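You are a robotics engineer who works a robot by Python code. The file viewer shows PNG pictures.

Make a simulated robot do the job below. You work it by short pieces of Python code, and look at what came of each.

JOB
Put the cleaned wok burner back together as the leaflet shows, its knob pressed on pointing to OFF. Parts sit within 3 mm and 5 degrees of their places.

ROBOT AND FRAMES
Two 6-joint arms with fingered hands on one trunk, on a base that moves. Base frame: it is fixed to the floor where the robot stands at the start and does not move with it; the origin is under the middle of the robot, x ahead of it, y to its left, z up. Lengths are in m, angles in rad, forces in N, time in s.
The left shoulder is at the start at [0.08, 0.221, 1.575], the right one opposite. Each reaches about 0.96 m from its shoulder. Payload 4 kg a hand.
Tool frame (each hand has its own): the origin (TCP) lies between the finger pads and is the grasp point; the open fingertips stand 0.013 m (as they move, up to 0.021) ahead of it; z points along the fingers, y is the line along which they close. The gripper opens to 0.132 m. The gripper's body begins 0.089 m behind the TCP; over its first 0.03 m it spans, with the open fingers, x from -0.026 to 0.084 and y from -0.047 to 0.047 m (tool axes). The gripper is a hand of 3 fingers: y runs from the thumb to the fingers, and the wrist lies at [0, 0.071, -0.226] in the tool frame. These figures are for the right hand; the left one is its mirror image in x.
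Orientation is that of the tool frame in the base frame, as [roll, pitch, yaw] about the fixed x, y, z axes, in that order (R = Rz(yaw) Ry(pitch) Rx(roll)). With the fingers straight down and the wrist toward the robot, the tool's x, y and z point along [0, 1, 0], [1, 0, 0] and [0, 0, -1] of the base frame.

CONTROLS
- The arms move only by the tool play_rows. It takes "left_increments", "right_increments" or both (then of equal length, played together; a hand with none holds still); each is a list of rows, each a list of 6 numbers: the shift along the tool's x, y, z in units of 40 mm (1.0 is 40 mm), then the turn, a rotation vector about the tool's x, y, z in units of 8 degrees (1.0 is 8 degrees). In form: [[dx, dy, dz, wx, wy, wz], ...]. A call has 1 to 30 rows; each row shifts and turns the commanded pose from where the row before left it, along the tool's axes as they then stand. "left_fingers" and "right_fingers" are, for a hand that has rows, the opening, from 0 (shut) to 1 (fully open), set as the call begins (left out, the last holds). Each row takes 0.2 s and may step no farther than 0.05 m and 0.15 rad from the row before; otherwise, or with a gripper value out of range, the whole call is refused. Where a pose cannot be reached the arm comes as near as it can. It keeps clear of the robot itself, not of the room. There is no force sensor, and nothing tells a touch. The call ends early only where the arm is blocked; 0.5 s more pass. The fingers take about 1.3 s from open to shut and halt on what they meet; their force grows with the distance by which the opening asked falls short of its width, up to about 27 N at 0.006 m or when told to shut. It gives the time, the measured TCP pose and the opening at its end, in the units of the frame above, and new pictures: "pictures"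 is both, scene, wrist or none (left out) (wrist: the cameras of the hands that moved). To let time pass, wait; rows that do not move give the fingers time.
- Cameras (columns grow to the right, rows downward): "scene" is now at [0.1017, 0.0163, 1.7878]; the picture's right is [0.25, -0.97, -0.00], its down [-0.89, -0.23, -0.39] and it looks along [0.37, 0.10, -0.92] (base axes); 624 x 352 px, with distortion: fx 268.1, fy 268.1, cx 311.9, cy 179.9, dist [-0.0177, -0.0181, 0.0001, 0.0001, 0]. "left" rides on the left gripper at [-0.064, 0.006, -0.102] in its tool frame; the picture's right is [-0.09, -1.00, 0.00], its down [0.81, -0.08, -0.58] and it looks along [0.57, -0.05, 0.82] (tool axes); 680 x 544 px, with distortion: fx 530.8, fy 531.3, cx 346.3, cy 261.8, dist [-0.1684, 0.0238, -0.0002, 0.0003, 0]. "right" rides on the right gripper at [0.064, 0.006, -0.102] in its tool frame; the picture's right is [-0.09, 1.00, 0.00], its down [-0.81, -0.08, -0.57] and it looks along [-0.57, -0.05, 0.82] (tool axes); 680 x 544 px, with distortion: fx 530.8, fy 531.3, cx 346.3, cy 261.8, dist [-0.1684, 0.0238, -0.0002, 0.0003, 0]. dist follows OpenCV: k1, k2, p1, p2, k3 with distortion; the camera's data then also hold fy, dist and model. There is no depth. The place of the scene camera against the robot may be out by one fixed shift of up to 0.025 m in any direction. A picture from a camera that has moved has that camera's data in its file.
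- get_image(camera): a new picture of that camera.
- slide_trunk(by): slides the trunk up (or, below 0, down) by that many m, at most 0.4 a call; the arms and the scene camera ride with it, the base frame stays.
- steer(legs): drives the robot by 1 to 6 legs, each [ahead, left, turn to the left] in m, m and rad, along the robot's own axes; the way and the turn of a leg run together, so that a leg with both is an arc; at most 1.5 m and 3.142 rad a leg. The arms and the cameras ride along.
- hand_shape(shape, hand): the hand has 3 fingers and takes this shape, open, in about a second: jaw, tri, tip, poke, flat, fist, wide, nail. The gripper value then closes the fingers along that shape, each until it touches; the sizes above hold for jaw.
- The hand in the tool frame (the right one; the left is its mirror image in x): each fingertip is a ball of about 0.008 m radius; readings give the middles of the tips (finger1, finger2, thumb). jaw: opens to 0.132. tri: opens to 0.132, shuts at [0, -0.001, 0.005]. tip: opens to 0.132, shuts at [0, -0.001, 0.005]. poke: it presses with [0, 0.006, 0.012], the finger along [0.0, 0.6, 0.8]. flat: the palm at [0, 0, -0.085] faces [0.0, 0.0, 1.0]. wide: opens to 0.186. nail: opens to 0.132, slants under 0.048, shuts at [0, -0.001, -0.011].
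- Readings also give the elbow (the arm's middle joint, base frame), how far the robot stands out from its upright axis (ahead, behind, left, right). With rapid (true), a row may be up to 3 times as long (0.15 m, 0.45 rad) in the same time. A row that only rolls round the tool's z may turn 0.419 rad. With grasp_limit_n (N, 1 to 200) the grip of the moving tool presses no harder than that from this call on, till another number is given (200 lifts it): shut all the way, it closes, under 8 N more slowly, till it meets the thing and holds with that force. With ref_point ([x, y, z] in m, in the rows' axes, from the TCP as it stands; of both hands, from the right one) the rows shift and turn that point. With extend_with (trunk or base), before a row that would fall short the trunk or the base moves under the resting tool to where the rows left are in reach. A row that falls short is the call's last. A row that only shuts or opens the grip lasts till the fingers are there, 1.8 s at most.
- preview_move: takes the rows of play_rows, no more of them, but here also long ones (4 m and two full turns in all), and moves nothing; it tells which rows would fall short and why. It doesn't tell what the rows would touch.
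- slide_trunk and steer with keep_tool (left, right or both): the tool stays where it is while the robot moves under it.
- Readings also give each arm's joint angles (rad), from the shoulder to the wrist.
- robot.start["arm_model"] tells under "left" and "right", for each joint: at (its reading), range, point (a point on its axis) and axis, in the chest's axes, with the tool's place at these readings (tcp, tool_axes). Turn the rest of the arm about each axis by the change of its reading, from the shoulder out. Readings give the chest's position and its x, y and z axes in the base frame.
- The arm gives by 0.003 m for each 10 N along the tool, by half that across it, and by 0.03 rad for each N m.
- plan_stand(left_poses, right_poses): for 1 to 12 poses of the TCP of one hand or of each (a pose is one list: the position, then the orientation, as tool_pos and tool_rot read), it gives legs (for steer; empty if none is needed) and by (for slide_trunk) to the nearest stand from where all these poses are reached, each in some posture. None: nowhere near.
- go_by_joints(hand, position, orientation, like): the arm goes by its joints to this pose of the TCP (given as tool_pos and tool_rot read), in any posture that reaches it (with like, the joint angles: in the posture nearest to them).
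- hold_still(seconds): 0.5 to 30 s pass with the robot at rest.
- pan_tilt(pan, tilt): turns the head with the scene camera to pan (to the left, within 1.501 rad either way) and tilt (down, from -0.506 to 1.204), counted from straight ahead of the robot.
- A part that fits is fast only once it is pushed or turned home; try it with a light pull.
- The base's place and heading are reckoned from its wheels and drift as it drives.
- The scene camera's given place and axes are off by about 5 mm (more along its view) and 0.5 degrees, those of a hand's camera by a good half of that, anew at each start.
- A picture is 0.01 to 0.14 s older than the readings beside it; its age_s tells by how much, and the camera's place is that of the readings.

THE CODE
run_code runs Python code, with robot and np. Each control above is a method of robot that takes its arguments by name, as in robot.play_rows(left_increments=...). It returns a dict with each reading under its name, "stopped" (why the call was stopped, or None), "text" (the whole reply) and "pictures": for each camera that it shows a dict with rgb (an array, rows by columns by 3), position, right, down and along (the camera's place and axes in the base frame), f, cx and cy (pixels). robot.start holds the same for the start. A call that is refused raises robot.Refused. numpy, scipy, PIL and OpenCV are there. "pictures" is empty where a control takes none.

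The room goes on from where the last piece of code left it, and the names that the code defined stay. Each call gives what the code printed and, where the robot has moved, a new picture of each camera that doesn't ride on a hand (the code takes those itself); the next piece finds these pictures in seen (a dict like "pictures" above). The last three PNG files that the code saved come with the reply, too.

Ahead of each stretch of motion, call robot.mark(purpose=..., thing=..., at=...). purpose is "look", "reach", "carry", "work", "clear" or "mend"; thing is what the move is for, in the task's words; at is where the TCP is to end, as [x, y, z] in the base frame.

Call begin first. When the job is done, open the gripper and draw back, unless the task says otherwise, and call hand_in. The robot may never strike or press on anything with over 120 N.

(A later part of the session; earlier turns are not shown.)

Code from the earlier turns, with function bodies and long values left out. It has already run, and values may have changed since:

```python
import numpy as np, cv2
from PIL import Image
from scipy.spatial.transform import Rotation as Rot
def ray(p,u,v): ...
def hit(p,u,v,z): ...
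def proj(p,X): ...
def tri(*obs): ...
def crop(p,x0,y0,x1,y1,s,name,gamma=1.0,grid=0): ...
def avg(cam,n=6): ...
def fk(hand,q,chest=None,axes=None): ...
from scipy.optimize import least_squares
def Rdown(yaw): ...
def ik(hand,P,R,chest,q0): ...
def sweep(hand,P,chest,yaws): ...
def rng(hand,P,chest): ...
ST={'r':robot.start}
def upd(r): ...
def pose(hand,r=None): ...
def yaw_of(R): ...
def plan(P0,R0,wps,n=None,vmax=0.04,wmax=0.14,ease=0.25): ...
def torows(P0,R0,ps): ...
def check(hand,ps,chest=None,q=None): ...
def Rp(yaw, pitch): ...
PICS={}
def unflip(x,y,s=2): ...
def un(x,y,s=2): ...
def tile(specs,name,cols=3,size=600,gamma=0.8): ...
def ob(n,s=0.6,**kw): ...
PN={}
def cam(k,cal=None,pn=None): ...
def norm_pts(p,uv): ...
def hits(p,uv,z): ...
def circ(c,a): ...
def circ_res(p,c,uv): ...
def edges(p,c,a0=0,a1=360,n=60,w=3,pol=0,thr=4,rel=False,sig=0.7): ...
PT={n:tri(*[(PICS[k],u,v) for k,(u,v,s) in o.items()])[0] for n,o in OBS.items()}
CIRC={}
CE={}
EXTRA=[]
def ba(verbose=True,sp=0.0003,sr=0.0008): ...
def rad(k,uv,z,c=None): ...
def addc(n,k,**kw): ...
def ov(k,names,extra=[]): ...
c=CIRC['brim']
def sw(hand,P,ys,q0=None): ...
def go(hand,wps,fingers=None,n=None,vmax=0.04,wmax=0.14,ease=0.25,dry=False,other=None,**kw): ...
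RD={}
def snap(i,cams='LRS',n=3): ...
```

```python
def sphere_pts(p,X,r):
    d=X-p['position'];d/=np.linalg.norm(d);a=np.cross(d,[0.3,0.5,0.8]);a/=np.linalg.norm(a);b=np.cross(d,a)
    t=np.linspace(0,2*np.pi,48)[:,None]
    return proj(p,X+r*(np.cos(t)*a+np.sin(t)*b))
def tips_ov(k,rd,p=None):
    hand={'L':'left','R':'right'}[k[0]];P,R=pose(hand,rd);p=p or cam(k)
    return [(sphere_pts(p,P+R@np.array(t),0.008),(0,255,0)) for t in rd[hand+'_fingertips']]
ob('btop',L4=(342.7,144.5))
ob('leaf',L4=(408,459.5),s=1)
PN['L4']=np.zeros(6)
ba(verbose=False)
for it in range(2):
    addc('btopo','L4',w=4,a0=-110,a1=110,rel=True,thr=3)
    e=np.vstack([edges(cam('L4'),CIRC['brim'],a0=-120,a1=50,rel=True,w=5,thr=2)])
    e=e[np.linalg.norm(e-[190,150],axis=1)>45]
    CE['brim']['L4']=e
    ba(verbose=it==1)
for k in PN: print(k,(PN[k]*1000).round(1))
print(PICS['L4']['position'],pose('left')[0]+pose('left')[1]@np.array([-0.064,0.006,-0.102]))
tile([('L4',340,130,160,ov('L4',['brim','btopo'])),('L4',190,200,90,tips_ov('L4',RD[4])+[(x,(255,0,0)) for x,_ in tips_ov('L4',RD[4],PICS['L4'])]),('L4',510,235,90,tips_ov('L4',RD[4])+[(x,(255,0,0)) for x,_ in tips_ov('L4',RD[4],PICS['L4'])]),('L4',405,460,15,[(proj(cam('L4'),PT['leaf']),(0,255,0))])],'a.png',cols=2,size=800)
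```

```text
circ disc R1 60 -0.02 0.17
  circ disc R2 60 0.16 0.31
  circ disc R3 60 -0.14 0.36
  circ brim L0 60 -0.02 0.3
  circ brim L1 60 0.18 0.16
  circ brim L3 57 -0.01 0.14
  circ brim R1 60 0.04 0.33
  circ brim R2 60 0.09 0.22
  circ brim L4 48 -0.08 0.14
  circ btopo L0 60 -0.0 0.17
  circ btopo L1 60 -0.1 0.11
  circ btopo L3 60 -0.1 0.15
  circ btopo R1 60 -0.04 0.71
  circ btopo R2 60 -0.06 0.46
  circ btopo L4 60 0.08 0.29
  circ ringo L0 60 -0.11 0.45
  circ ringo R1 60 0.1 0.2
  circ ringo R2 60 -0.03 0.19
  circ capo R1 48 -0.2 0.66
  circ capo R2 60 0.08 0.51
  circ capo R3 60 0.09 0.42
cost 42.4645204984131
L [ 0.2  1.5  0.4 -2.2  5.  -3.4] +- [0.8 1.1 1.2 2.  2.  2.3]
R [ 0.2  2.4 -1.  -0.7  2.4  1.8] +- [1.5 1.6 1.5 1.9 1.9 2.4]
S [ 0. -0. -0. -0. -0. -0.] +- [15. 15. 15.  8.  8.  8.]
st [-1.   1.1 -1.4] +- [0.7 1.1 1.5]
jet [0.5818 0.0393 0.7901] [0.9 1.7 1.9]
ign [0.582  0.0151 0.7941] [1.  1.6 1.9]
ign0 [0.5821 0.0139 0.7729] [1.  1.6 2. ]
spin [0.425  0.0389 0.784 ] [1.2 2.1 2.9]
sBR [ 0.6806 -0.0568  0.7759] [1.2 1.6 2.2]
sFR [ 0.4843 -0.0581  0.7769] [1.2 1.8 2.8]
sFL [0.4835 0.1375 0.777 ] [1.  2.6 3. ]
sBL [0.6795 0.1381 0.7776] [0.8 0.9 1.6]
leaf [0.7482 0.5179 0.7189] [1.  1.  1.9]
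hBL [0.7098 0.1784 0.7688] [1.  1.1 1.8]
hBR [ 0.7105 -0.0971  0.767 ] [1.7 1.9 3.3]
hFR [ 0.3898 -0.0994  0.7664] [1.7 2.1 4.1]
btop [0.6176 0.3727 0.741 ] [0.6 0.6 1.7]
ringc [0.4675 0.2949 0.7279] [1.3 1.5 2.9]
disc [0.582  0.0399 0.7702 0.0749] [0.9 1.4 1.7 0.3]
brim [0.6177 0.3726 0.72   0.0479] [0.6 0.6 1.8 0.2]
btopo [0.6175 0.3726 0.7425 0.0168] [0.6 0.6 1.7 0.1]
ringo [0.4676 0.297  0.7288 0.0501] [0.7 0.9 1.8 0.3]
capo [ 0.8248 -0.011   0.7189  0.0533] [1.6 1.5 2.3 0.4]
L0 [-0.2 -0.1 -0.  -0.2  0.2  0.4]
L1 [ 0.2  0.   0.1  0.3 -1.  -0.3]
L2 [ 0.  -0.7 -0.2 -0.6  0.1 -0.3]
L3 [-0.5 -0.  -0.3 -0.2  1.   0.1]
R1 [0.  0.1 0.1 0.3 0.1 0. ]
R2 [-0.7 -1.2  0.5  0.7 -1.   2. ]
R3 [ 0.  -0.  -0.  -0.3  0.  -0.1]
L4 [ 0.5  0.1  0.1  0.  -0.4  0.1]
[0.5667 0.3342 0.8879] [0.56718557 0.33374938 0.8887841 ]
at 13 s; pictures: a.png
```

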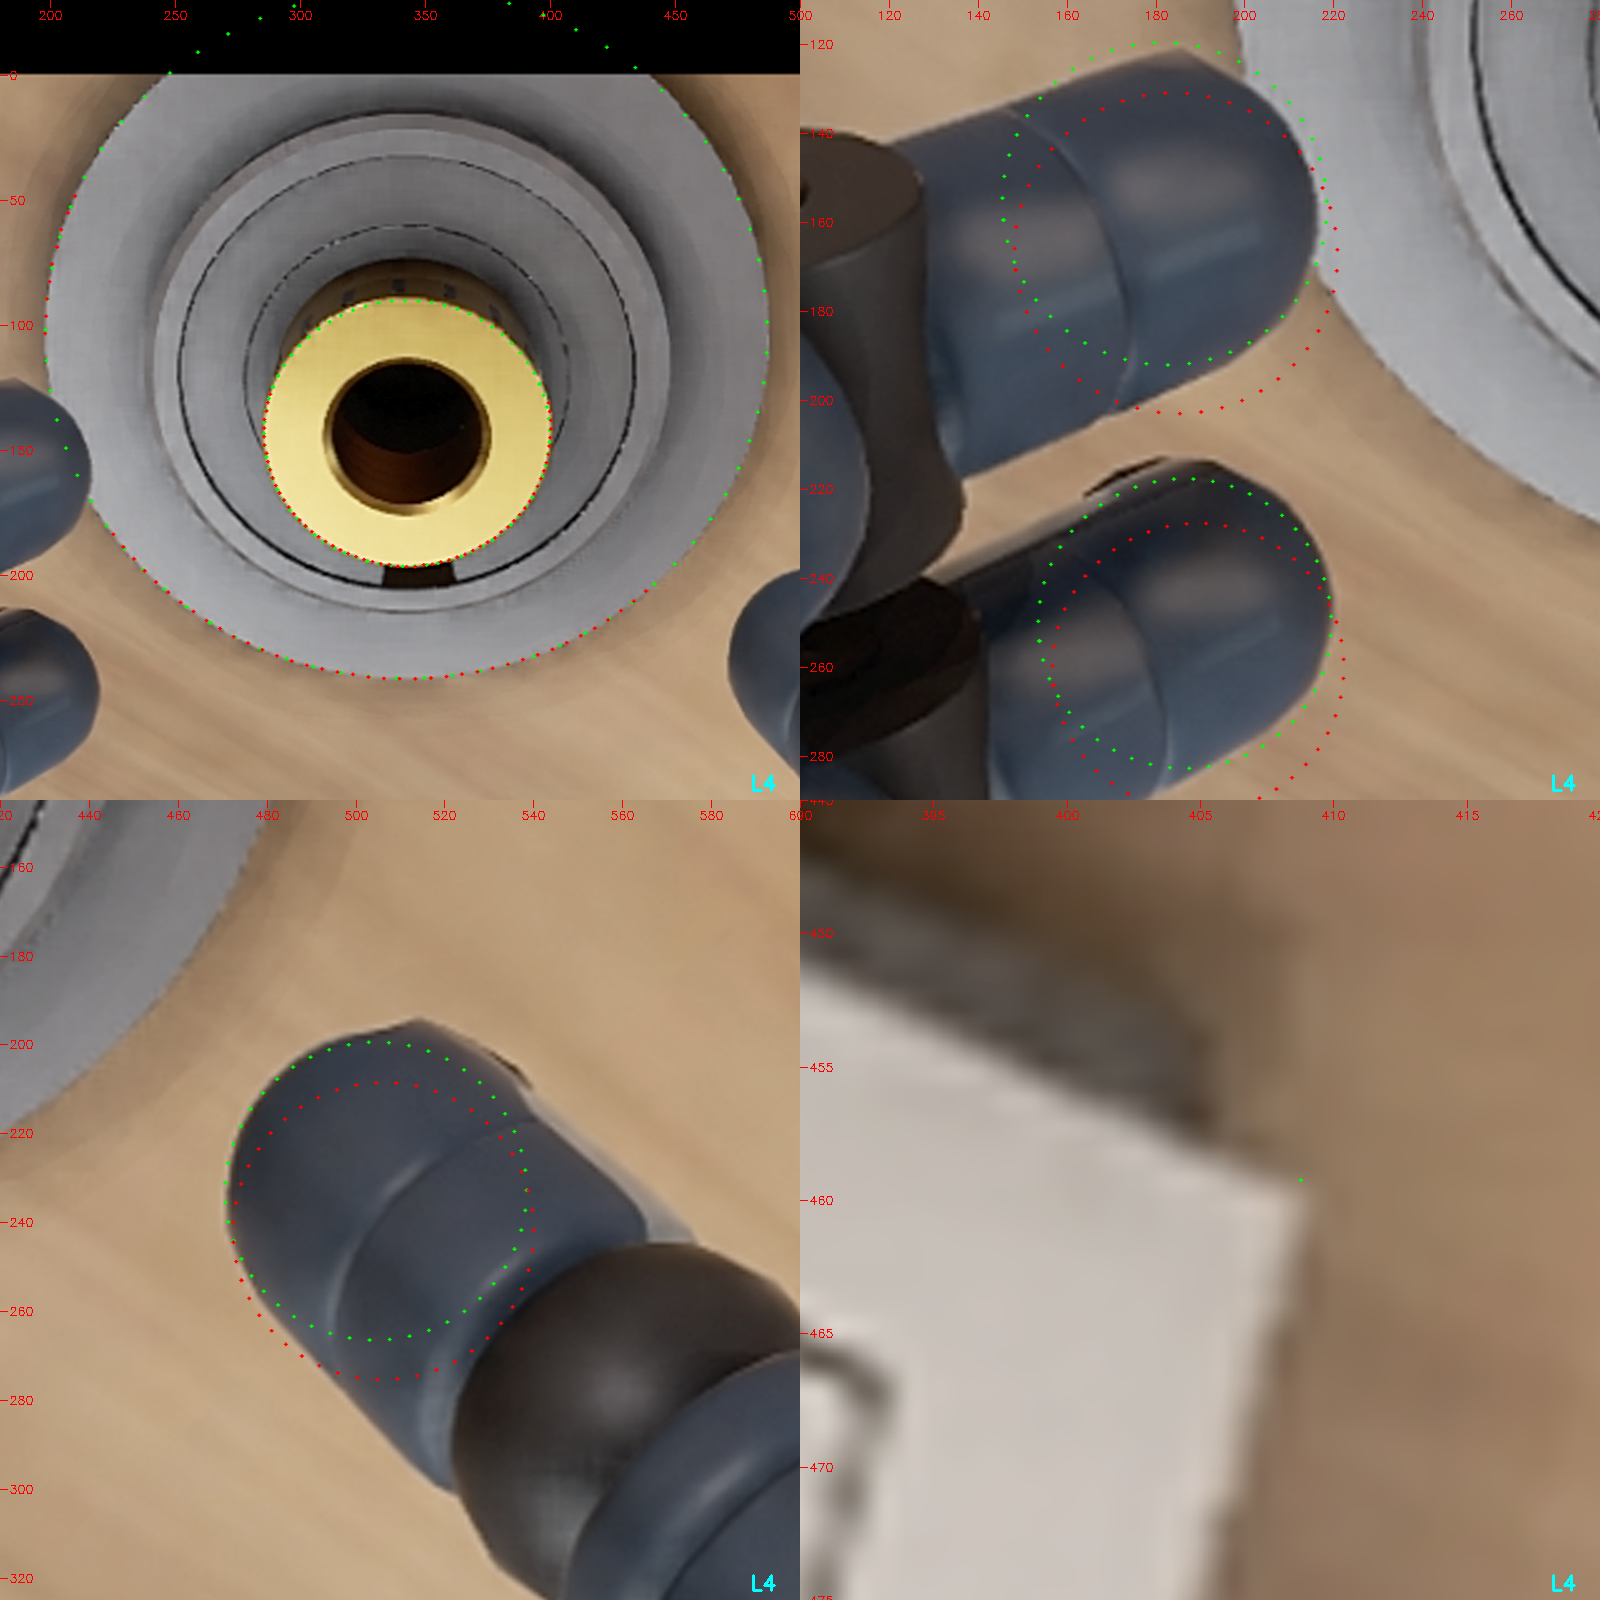

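```python
def grip(hand,v,limit=None,n=1):
    kw={hand+'_increments':[[0]*6]*n,hand+'_fingers':v}
    if limit: kw['grasp_limit_n']=limit
    r=upd(robot.play_rows(**kw));P,R=pose(hand)
    print(f"{hand} grip -> {r[hand+'_grip_width']} t {r['time']} stopped {r['stopped']} pos {P} rot {np.degrees(r[hand+'_tool_rot']).round(2)} tips {r[hand+'_fingertips']}")
    return r
robot.mark(purpose='reach',thing='burner base',at=[0.6176,0.3726,0.740])
go('left',[([0.6176,0.3726,0.7395],Rdown(32))],vmax=0.012)
P,R=pose('left')
if abs(P[2]-0.740)<0.002 and np.linalg.norm(P[:2]-[0.6176,0.3726])<0.002:
    grip('left',0,limit=18)
snap(5,'L')
tile([('L5',340,272,340,ov('L5',['brim','btopo']))],'a.png',cols=1,size=1200)
```

```text
left rows 5 t 13.9 stopped None pos [0.6184 0.3708 0.7396] err mm [ 0.8 -1.8  0.1] rot err deg [-0.18 -0.32 -0.09] yaw 31.9 grip 0.0597
 tips [[-0.0117, 0.0366, 0.0056], [0.013, 0.037, 0.0046], [0.0002, -0.039, 0.0039]] q [0.223, 0.08, 0.0, 1.515, -0.668, -1.798, -1.323] chest [0.1747, 0.0012, 1.3658]
left grip -> 0.0282 t 16.5 stopped None pos [0.6171 0.3724 0.7391] rot [179.56  -0.23  31.8 ] tips [[-0.0121, 0.0158, 0.004], [0.0114, 0.0168, 0.0054], [0.0001, -0.0263, 0.0027]]
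at 17 s; pictures: scene, a.png
```

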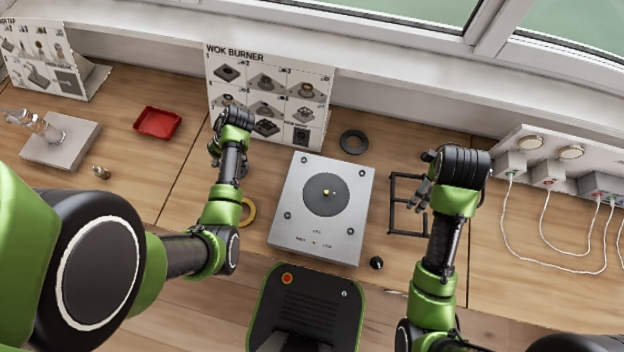

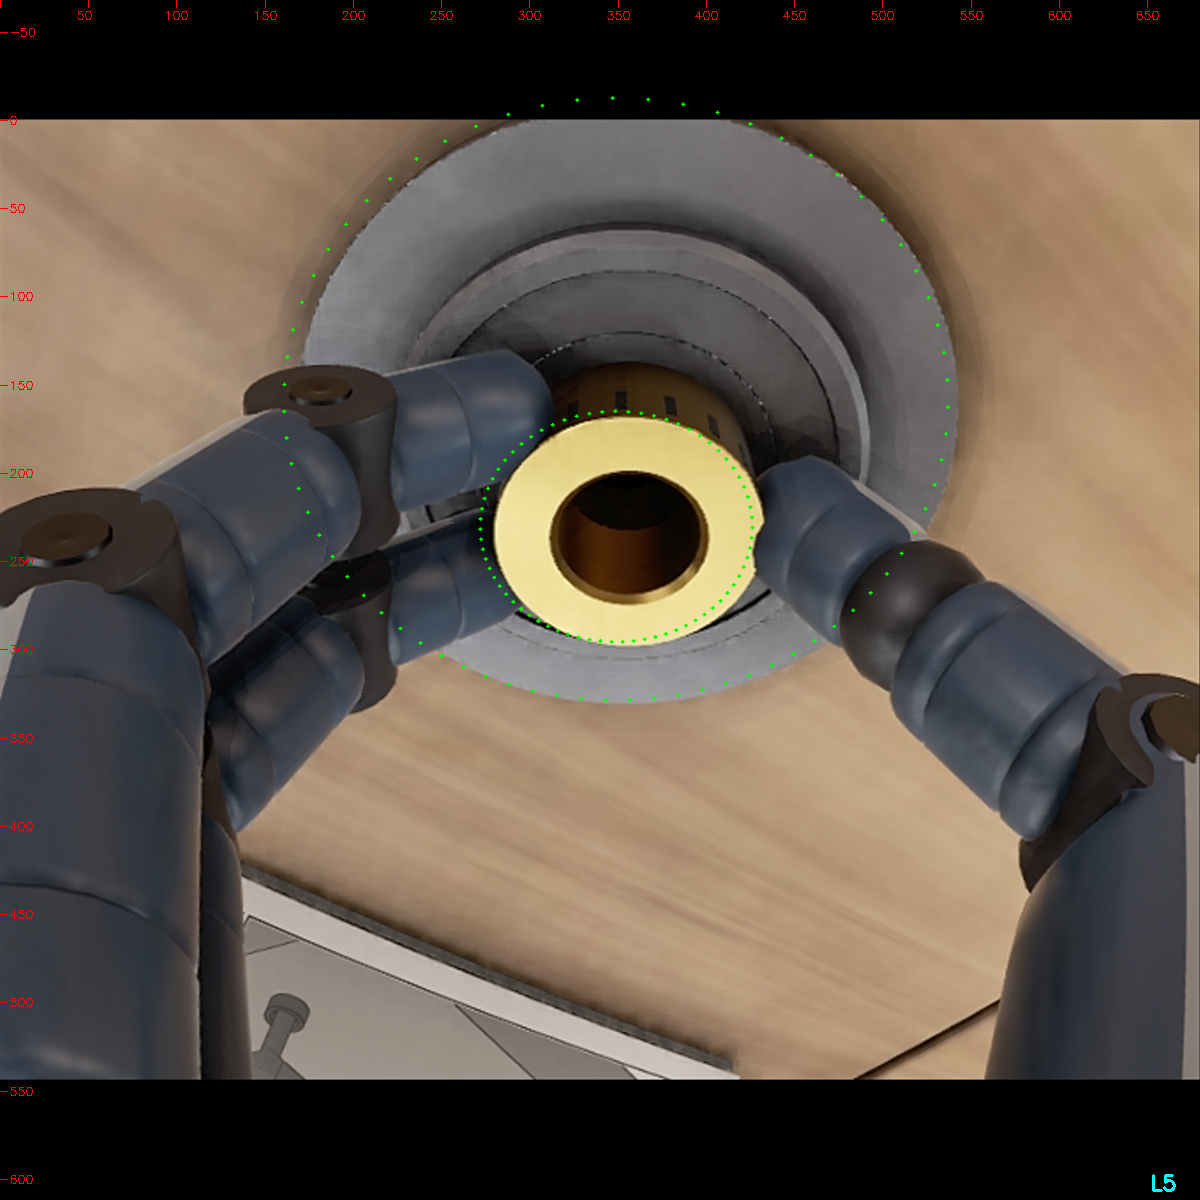

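```python
def to_frame(p,P,R):
    q=dict(p);q.update(position=R.T@(p['position']-P),right=R.T@p['right'],down=R.T@p['down'],along=R.T@p['along']);return q
def fitpart(views,model,P,R=None,ws=(8,3,2),tilt_sd=0.03,z_sd=None,verbose=True):
    """views: list of (cam, {circle:edge kwargs}, maskfn); model: {name:(dz,r)}"""
    P=np.array(P,float);R=np.eye(3) if R is None else R;z0=P[2]
    for w in ws:
        E=[]
        for p,specs,mask in views:
            q=to_frame(p,P,R)
            for n,kw in specs:
                c=[0,0,model[n][0],model[n][1]];kw=dict(kw);ww=min(w,kw.pop('wmax',99))
                e=edges(q,c,w=ww,**kw)
                if mask and len(e): e=e[mask(e)]
                if len(e): E.append((p,c,e,n))
        R0=R
        def f(x):
            Rr=Rot.from_rotvec([x[3],x[4],0]).as_matrix()@R0
            out=[circ_res(to_frame(p,x[:3],Rr),c,e) for p,c,e,n in E]+[Rr[:2,2]/tilt_sd*2]
            if z_sd: out.append([(x[2]-z0)/z_sd*2])
            return np.concatenate(out)
        s=least_squares(f,np.r_[P,0,0],x_scale=[1e-3]*3+[1e-2]*2,loss='soft_l1',f_scale=0.5)
        P=s.x[:3];R=Rot.from_rotvec([s.x[3],s.x[4],0]).as_matrix()@R0
    if verbose:
        print('part',P.round(4),'axis deg',np.degrees(R[:2,2]).round(2),[(n,len(e),round(float(np.median(circ_res(to_frame(p,P,R),c,e))),2),round(float(circ_res(to_frame(p,P,R),c,e).std()),2)) for p,c,e,n in E])
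    return P,R,E
def ovp(p,P,R,model,E=None):
    q=to_frame(p,P,R);a=np.linspace(0,2*np.pi,72)
    return [(proj(q,circ([0,0,dz,r],a)),(0,255,0)) for dz,r in model.values()]+[(e,(255,0,0)) for pp,c,e,n in (E or []) if pp is p]
# model of the base from L4 (origin: crown top centre)
p4=cam('L4');cb=CIRC['btopo']
for nm,uv in dict(collar_in=[(251,115),(433.5,118),(343,32),(300,195.5),(385,195)],collar_out=[(241,115),(448,118),(343,21),(345,214.5)],boss=[(278,120),(407.5,122),(343,60)]).items():
    for z in[0.722,0.724,0.726]: print(nm,z,rad('L4',uv,z,cb))
def polar(p,P,R,r,z0,z1,name=None,a0=0,a1=360):
    q=to_frame(p,P,R);a=np.radians(np.arange(a0,a1,0.25));zs=np.linspace(z1,z0,60)
    uv=np.stack([proj(q,circ([0,0,z,r],a)) for z in zs]).astype(np.float32)
    return cv2.remap(p['rgb'],uv[...,0],uv[...,1],cv2.INTER_CUBIC)
def annulus(p,P,R,z,r0,r1,a0=0,a1=360):
    q=to_frame(p,P,R);a=np.radians(np.arange(a0,a1,0.25));rs=np.linspace(r0,r1,60)
    uv=np.stack([proj(q,circ([0,0,z,r],a)) for r in rs]).astype(np.float32)
    return cv2.remap(p['rgb'],uv[...,0],uv[...,1],cv2.INTER_CUBIC)
MB={'top':(0,0.0168),'rim':(-0.0225,0.0479)}
p5=cam('L5')
m5=lambda e:~(((e[:,0]<305)&(e[:,1]>125)&(e[:,1]<310)&((e[:,0]<265)|(e[:,1]<185)))|((e[:,0]>415)&(e[:,1]>190)&(e[:,1]<310)))
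Pb,Rb,E=fitpart([(p5,[('top',dict(a0=-130,a1=130,rel=True)),('rim',dict(thr=2,n=120,a0=-125,a1=125,rel=True))],m5)],MB,cb[:3]+[-0.001,0.002,0])
tile([(p5,350,170,200,ovp(p5,Pb,Rb,MB,E))],'a.png',cols=1,size=1000)
rows=[polar(p4,cb[:3],np.eye(3),0.017,-0.014,0,a0=130,a1=310),polar(p5,Pb,Rb,0.017,-0.014,0,a0=130,a1=310),annulus(p4,cb[:3],np.eye(3),-0.0195,0.022,0.034,a0=-50,a1=130)]
im=np.vstack(rows);im=(255*(im/255)**.6).astype(np.uint8);im=cv2.resize(im,None,fx=2.5,fy=2.5)
for a in range(0,180,10): cv2.putText(im,str(a+130),(a*10,12),0,.4,(255,0,0));cv2.line(im,(a*10,0),(a*10,450),(255,0,0),1)
Image.fromarray(im).save('b.png')
```

```text
collar_in 0.722 [0.03   0.0298 0.0287 0.0314 0.0311]
collar_in 0.724 [0.0297 0.0295 0.0291 0.0303 0.0301]
collar_in 0.726 [0.0295 0.0292 0.0295 0.0293 0.0291]
collar_out 0.722 [0.0333 0.0346 0.032  0.0353]
collar_out 0.724 [0.033  0.0342 0.0323 0.0341]
collar_out 0.726 [0.0327 0.0339 0.0327 0.033 ]
boss 0.722 [0.0212 0.0213 0.0201]
boss 0.724 [0.021  0.021  0.0206]
boss 0.726 [0.0208 0.0208 0.0211]
part [0.6173 0.3745 0.7421] axis deg [-0.21 -0.31] [('top', 43, 0.01, 0.15), ('rim', 55, -0.0, 0.22)]
at 17 s; pictures: a.png, b.png
```

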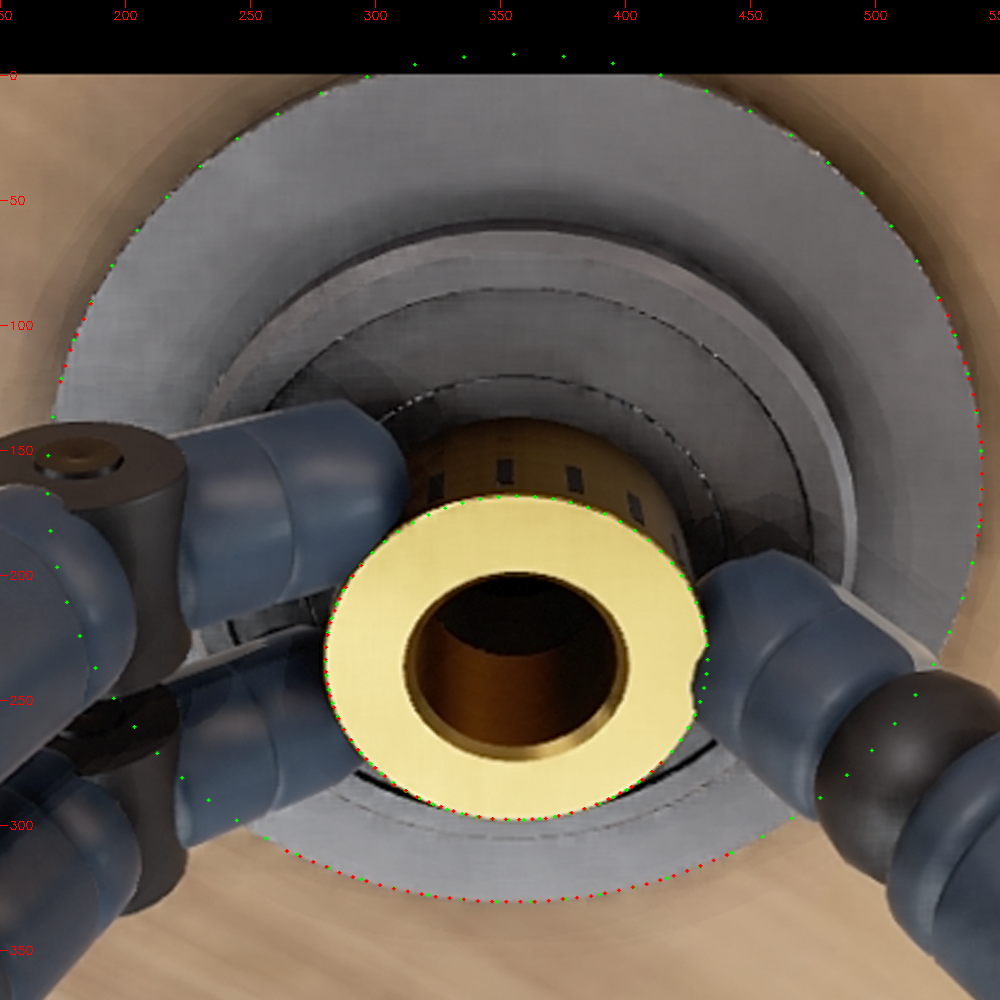

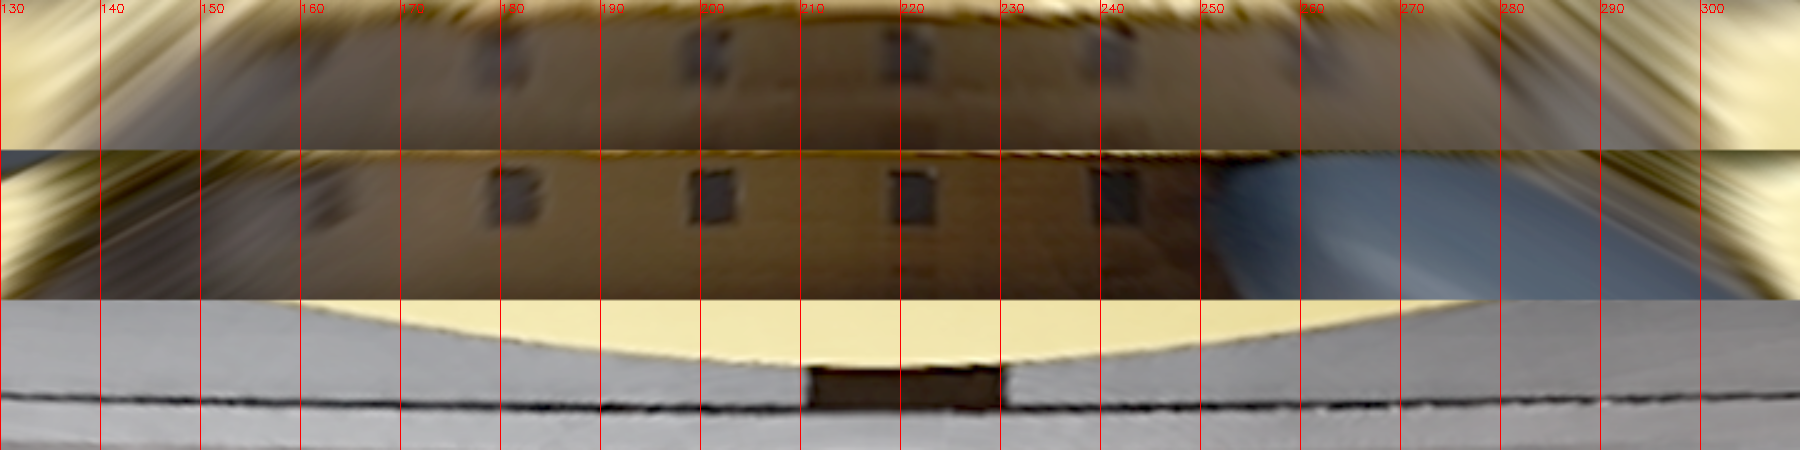

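```python
P,R=pose('left');off=R.T@(Pb-P);print(off)
Rt=Rdown(-99.1);HC=np.array([0.582,0.0398])
Pt=np.r_[HC,0.833]-Rt@off
robot.mark(purpose='carry',thing='burner base',at=(Pt-[0,0,0.032]).tolist())
wps=[([0.617,0.370,0.775],Rdown(28)),([0.607,0.27,0.835],Rdown(-18)),([0.590,0.11,0.845],Rdown(-75)),(Pt,Rt)]
go('left',wps,wmax=0.13,vmax=0.03)
snap(6)
tile([('L6',340,272,340,ov('L6',['disc'])),('R6',500,380,180,ov('R6',['disc'],[PT['jet'],PT['ign']]))],'a.png',cols=2,size=950)
```

```text
[ 0.00124537 -0.00168099 -0.00302852]
left rows 20 t 21.1 stopped None pos [0.5856 0.0397 0.8289] err mm [ 5.1 -1.6 -1.1] rot err deg [0.02 0.15 0.15] yaw -98.9 grip 0.0281
 tips [[-0.0114, 0.0162, 0.0048], [0.0114, 0.0168, 0.0054], [0.0004, -0.025, 0.0028]] q [-0.574, -0.168, 0.0, 2.042, -0.281, -1.234, -2.717] chest [0.1744, 0.0005, 1.3658]
at 21 s; pictures: scene, a.png
```

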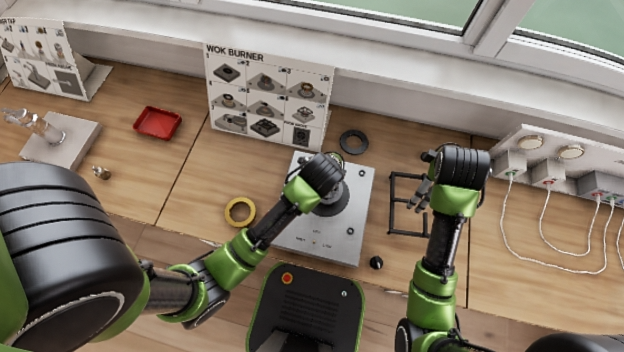

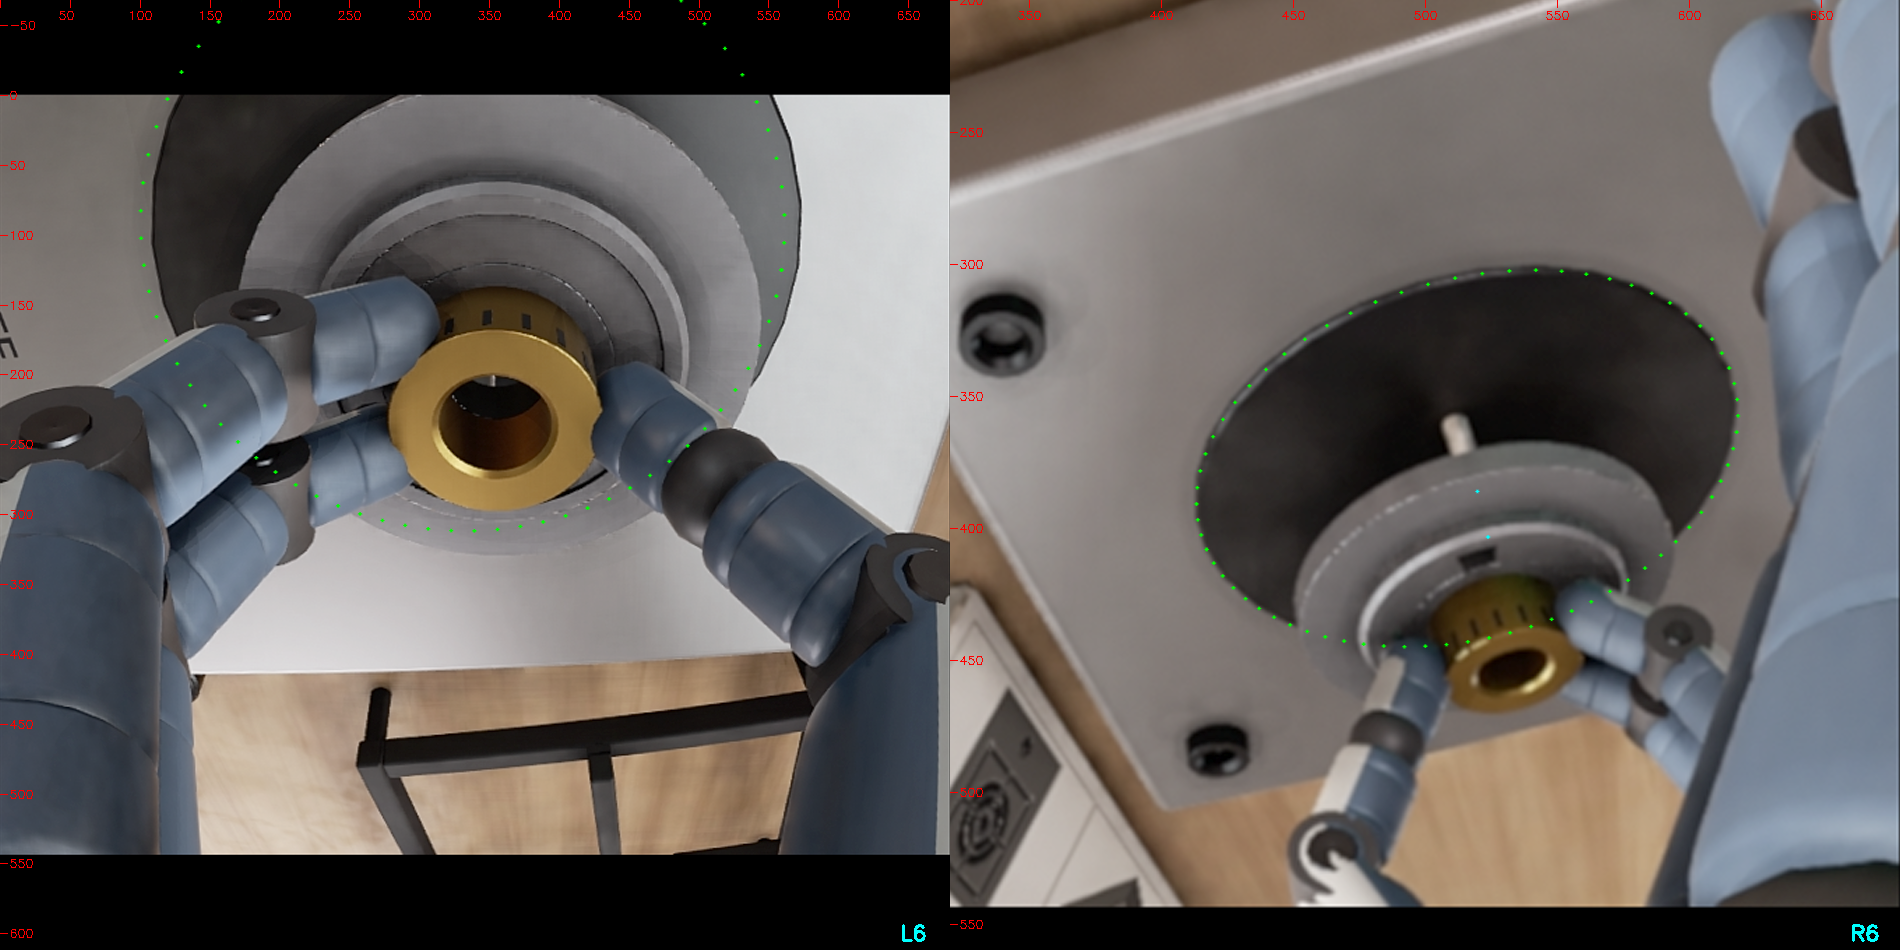

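```python
def Amat(p):
    A=np.array([p['right'],p['down'],p['along']],float).T;U,_,V=np.linalg.svd(A);return U@V
for k,rd,h in[('L0',robot.start,'left'),('L4',RD[4],'left'),('L5',RD[5],'left'),('L6',RD[6],'left'),('R6',RD[6],'right')]:
    P,R=pose(h,rd);print(k,(R.T@(PICS[k]['position']-P)).round(4),(R.T@Amat(PICS[k])).T.round(4).tolist())
old=PICS['L6']
for i in range(3):
    p=robot.get_image(camera='left')['pictures']['left'];print(p['position'],p['along'],p['age_s'],np.abs(p['rgb'].astype(int)-old['rgb']).mean())
print(old['position'],old['along'])
print(RD[6]['text'])
```

```text
L0 [-0.0625  0.007  -0.102 ] [[-0.0927, -0.9957, 0.0003], [0.8139, -0.076, -0.5759], [0.5735, -0.0532, 0.8175]]
L4 [-0.0642  0.0054 -0.1011] [[-0.0919, -0.9958, -0.0004], [0.8141, -0.0749, -0.5759], [0.5734, -0.0532, 0.8175]]
L5 [-0.0627  0.0074 -0.1007] [[-0.0935, -0.9956, -0.0014], [0.8147, -0.0757, -0.575], [0.5723, -0.0549, 0.8182]]
L6 [-0.0649  0.0052 -0.1026] [[-0.0948, -0.9955, -0.0002], [0.8147, -0.0775, -0.5746], [0.572, -0.0547, 0.8184]]
R6 [ 0.0659  0.0076 -0.1023] [[-0.0926, 0.9957, 0.0014], [-0.8151, -0.075, -0.5745], [-0.5719, -0.0543, 0.8185]]
[0.5908 0.1046 0.9315] [-0.0371 -0.5732 -0.8185] 0.032 1.2507181732987314
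[0.5908 0.1046 0.9315] [-0.0371 -0.5732 -0.8185] 0.032 5.434134407439446
[0.5908 0.1046 0.9315] [-0.0371 -0.5732 -0.8185] 0.032 1.3938725490196078
[0.5908 0.1046 0.9315] [-0.0371 -0.5732 -0.8185]
time: 21.1
left_tool_pos: [0.5856, 0.0397, 0.8289]
left_tool_rot: [3.139, 0.0, -1.727]
left_grip_width: 0.0281
left_shape: jaw
left_fingertips: [[-0.0114, 0.0162, 0.0048], [0.0114, 0.0168, 0.0054], [0.0004, -0.025, 0.0028]]
left_joint angles: [-0.574, -0.168, 0.0, 2.042, -0.281, -1.234, -2.717]
left_elbow: [0.2322, 0.2325, 0.9897]
right_tool_pos: [0.6215, -0.2096, 0.9197]
right_tool_rot: [-3.139, 0.001, -1.835]
right_grip_width: 0.1319
right_shape: jaw
right_fingertips: [[0.0112, 0.0744, 0.0044], [-0.0118, 0.0741, 0.0048], [0.0001, -0.0747, 0.0041]]
right_joint angles: [-0.101, -0.119, 0.0, 2.272, -0.232, -1.485, -2.84]
right_elbow: [0.2439, -0.2194, 0.9864]
left joints allow a turn about the tool's z of: [0.175, -1.222]
trunk travel left (down, up): [-0.618, 0.222]
robot x, y, heading: [0.1721, 0.002, 0.001]
stands out: [0.535, 0.29, 0.32, 0.3]
chest position: [0.1744, 0.0005, 1.3658]
chest axes: [[1.0, -0.0012, -0.0015], [0.0012, 1.0, 0.0002], [0.0015, -0.0002, 1.0]]
head pan, tilt: [0.255, 1.169]
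at 21 s; pictures: none, as the robot has not moved
```

```python
p6=cam('L6');r6=cam('R6')
P,R=pose('left')
Pb6,Rb6,E=fitpart([(p6,[('top',dict(a0=-130,a1=130,rel=True)),('rim',dict(thr=1.5,n=120,a0=-125,a1=125,rel=True))],m5)],MB,P+R@off)
Pr6,Rr6,E2=fitpart([(r6,[('top',dict(a0=-100,a1=100,rel=True,wmax=4))],None)],MB,Pb6,tilt_sd=0.005,z_sd=0.0005)
CIRC['t6']=np.r_[Pb6,0.0168];CIRC['r6']=np.r_[Pb6+Rb6@[0,0,-0.0225],0.0479]
CE['t6']={'L6':E[0][2],'R6':E2[0][2]};CE['r6']={'L6':E[1][2]}
cd=CIRC['disc'].copy();cd[0]+=0.003
e=edges(p6,cd,n=240,w=7,pol=1);e=e[((e[:,0]<150)&(e[:,1]<160))|((e[:,0]>535)&(e[:,1]<195))];CE['disc']['L6']=e
e=edges(r6,CIRC['disc'],n=90,w=2,pol=1,a0=70,a1=290,rel=True);CE['disc']['R6']=e[e[:,1]<400]
tile([('L6',340,150,250,[(CE['disc']['L6'],(255,0,0))]+ovp(p6,Pb6,Rb6,MB,E)),('R6',522,415,80,ovp(r6,Pr6,Rr6,MB,E2)),('L6',352,204,15),('R6',518,412,15),('L6',273,425,15),('R6',510,362,15)],'a.png',cols=3,size=640)
```

```text
part [0.5891 0.0402 0.8338] axis deg [-1.52 -0.24] [('top', 44, 0.04, 0.54), ('rim', 53, 0.01, 0.3)]
part [0.5859 0.0354 0.8338] axis deg [-0.04 -0.  ] [('top', 60, 0.02, 0.34)]
at 21 s; pictures: a.png
```

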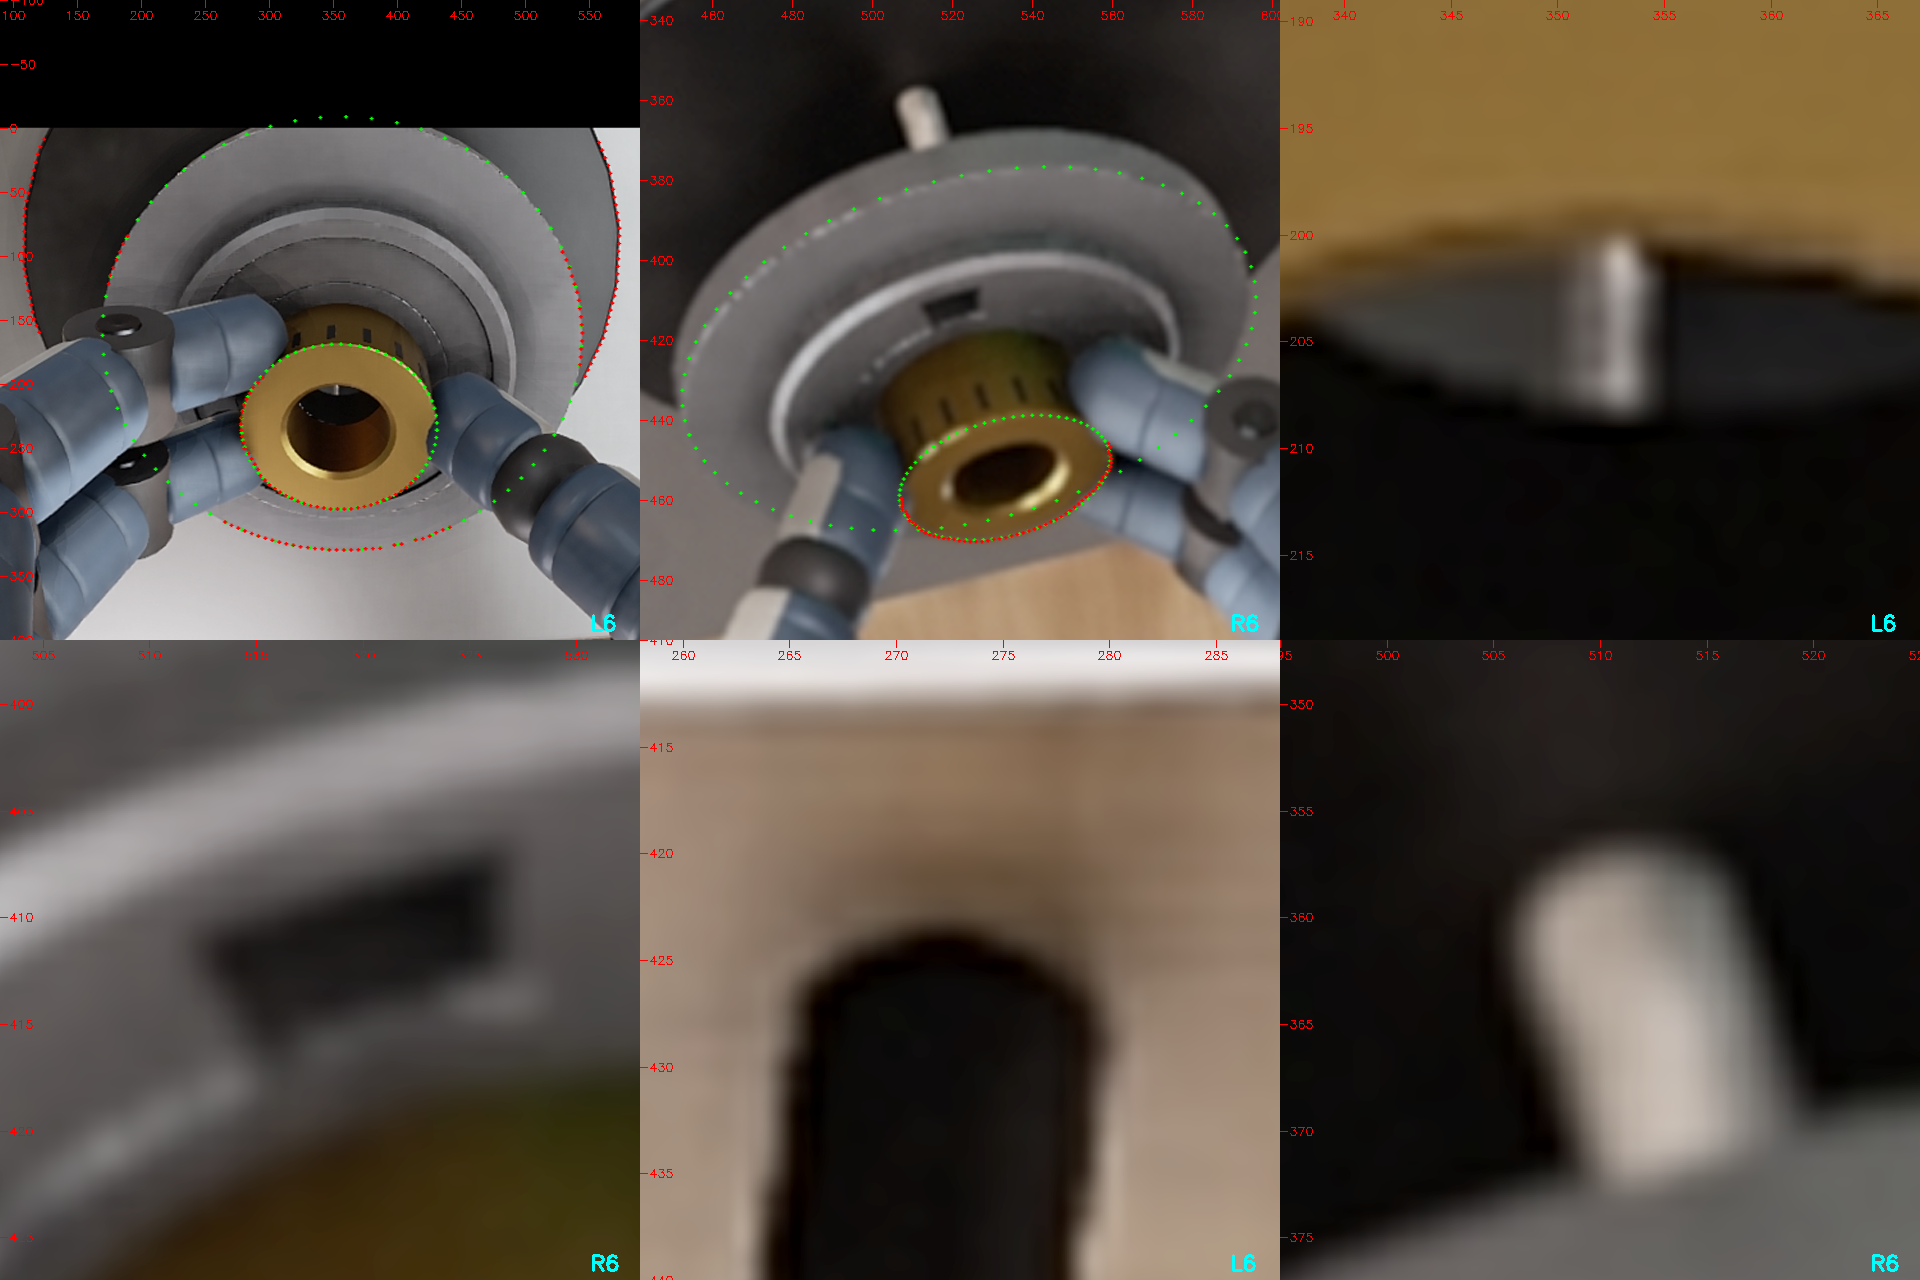

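```python
ob('ign0',R6=(510.9,360.5))
e=edges(r6,CIRC['r6']+[-0.002,-0.003,0,0],n=60,w=2,a0=110,a1=220,rel=True,thr=1)
EXTRA[:]=[lambda pt,ci,cal:np.r_[(ci['t6'][3]-ci['btopo'][3])/3e-5,(ci['r6'][3]-ci['brim'][3])/5e-5,((ci['t6'][2]-ci['r6'][2])-(ci['btopo'][2]-ci['brim'][2]))/2e-4],
          lambda pt,ci,cal:np.r_[(pt['jet'][:2]-ci['disc'][:2])/2e-4,(ci['btopo'][:2]-ci['brim'][:2])/1e-4,(pt['ign'][:2]-pt['ign0'][:2])/5e-4]]
CE['t6']['L6']=edges(to_frame(p6,Pb6,Rb6),[0,0,0,0.0168],w=2,a0=-70,a1=70,rel=True,n=40)
e2=edges(to_frame(p6,Pb6,Rb6),[0,0,0,0.0168],w=2,a0=70,a1=110,rel=True,n=12);e3=edges(to_frame(p6,Pb6,Rb6),[0,0,0,0.0168],w=2,a0=-110,a1=-70,rel=True,n=12)
ee=np.vstack([CE['t6']['L6'],e2,e3]);CE['t6']['L6']=ee[m5(ee)]
ba(sp=0.0007,sr=0.001)
for k in PN: print(k,(PN[k]*1000).round(1))
print('offset part-hob',((CIRC['t6'][:3]-CIRC['disc'][:3])*1000).round(1),((CIRC['r6'][:3]-CIRC['disc'][:3])*1000).round(1))
r6=cam('R6');p6=cam('L6')
X=hits(r6,np.array([(512.1,410.7),(526.8,406.8),(515.2,416.7),(526.3,412.7)]),CIRC['t6'][2]-0.0175)
d=X[:,:2]-CIRC['r6'][:2];print(X.round(4),np.degrees(np.arctan2(d[:,1],d[:,0])).round(1),np.linalg.norm(d,axis=1).round(4))
print(proj(p6,PT['ign']),proj(p6,PT['ign0']))
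rows=[polar(p6,CIRC['t6'][:3],np.eye(3),0.017,-0.014,0,a0=0,a1=180),polar(r6,CIRC['t6'][:3],np.eye(3),0.017,-0.014,0,a0=180,a1=360),annulus(r6,CIRC['t6'][:3],np.eye(3),-0.0175,0.018,0.036,a0=180,a1=360)]
im=np.vstack(rows);im=(255*(im/255)**.6).astype(np.uint8);im=cv2.resize(im,None,fx=2.5,fy=2.5)
for a in range(0,180,10): cv2.putText(im,str(a),(a*10,12),0,.4,(255,0,0));cv2.line(im,(a*10,0),(a*10,450),(255,0,0),1)
Image.fromarray(im).save('b.png')
```

```text
circ disc R1 60 -0.02 0.14
  circ disc R2 60 0.15 0.32
  circ disc R3 60 -0.11 0.31
  circ disc L6 60 -0.02 0.34
  circ disc R6 78 0.83 1.28
  circ brim L0 60 0.0 0.28
  circ brim L1 60 0.11 0.15
  circ brim L3 57 -0.01 0.13
  circ brim R1 60 0.04 0.34
  circ brim R2 60 0.1 0.25
  circ brim L4 48 -0.08 0.15
  circ btopo L0 60 -0.01 0.13
  circ btopo L1 60 -0.13 0.11
  circ btopo L3 60 -0.02 0.12
  circ btopo R1 60 -0.05 0.71
  circ btopo R2 60 -0.07 0.47
  circ btopo L4 60 0.1 0.24
  circ ringo L0 60 -0.09 0.45
  circ ringo R1 60 0.05 0.18
  circ ringo R2 60 -0.05 0.2
  circ capo R1 48 -0.2 0.66
  circ capo R2 60 0.07 0.5
  circ capo R3 60 0.09 0.41
  circ t6 L6 49 0.07 0.56
  circ t6 R6 60 -0.0 0.35
  circ r6 L6 53 0.14 0.85
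cost 57.61198482924428
L [-0.8  1.3  2.9 -0.4  4.9 -2.9] +- [0.6 1.1 1.2 2.2 2.  2.2]
R [-1.3  3.1  0.3  1.2  3.1  2. ] +- [1.2 1.4 1.5 1.9 1.9 2.3]
S [-0. -0. -0.  0.  0.  0.] +- [15. 15. 15.  8.  8.  8.]
st [-0.2  0.9 -1.2] +- [0.8 1.1 1.5]
jet [0.5836 0.0399 0.7882] [0.6 0.7 1.7]
ign [0.5838 0.0146 0.7933] [0.7 1.1 1.8]
ign0 [0.5839 0.0145 0.771 ] [0.7 1.1 1.8]
spin [0.4268 0.0389 0.7828] [1.  1.9 2.9]
sBR [ 0.6823 -0.0567  0.7745] [1.  1.3 2.2]
sFR [ 0.4861 -0.058   0.7757] [0.9 1.4 2.8]
sFL [0.4852 0.1375 0.7756] [0.8 2.4 3.1]
sBL [0.6811 0.138  0.7759] [0.7 0.8 1.7]
leaf [0.7494 0.5173 0.7168] [1.2 1.2 2. ]
hBL [0.7114 0.1783 0.7671] [0.9 1.1 1.8]
hBR [ 0.7123 -0.097   0.7656] [1.6 1.7 3.2]
hFR [ 0.3916 -0.0994  0.7653] [1.5 1.8 4.1]
btop [0.619  0.3723 0.7394] [0.7 0.7 1.8]
ringc [0.4691 0.2949 0.7261] [1.2 1.4 2.9]
disc [0.5837 0.0399 0.7689 0.0748] [0.6 0.7 1.7 0.2]
brim [0.619  0.3722 0.7183 0.0478] [0.7 0.6 1.8 0.2]
btopo [0.619  0.3722 0.7406 0.0168] [0.6 0.6 1.7 0.1]
ringo [0.4692 0.2968 0.7271 0.05  ] [0.7 0.8 1.8 0.3]
capo [ 0.8264 -0.0109  0.7172  0.0533] [1.5 1.4 2.4 0.4]
t6 [0.5875 0.0392 0.8313 0.0168] [0.6 0.8 1.6 0.1]
r6 [0.5884 0.0396 0.8089 0.0478] [0.6 0.8 1.6 0.2]
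L0 [-0.4 -0.7 -0.  -0.4  0.1  0.2]
L1 [ 0.4  0.4  0.3  0.5 -0.7 -0. ]
L2 [ 0.2 -0.5 -0.1 -0.5 -0.1 -0.3]
L3 [-0.4  0.3 -0.5 -0.   0.5  0.1]
R1 [-0.1  0.3  0.1  0.2  0.3  0.1]
R2 [-0.1 -1.   0.1  0.6 -1.2  2.4]
R3 [ 0.3 -0.2 -0.3 -0.5 -0.1 -0.1]
L4 [ 0.8 -0.1  0.3  0.  -0.1  0.2]
L6 [-0.7 -0.2 -0.3  0.   0.4 -0.1]
R6 [ 0.1  0.2  0.4  0.3  0.1 -0.1]
offset part-hob [ 3.8 -0.7 62.3] [ 4.7 -0.3 40. ]
[[0.593  0.0121 0.8138]
 [0.5835 0.012  0.8138]
 [0.592  0.019  0.8138]
 [0.5847 0.0178 0.8138]] [ -80.6 -100.   -80.   -99.7] [0.0279 0.028  0.021  0.0221]
[[344.89329041 238.9818255 ]] [[345.25909449 203.92518056]]
at 21 s; pictures: b.png
```

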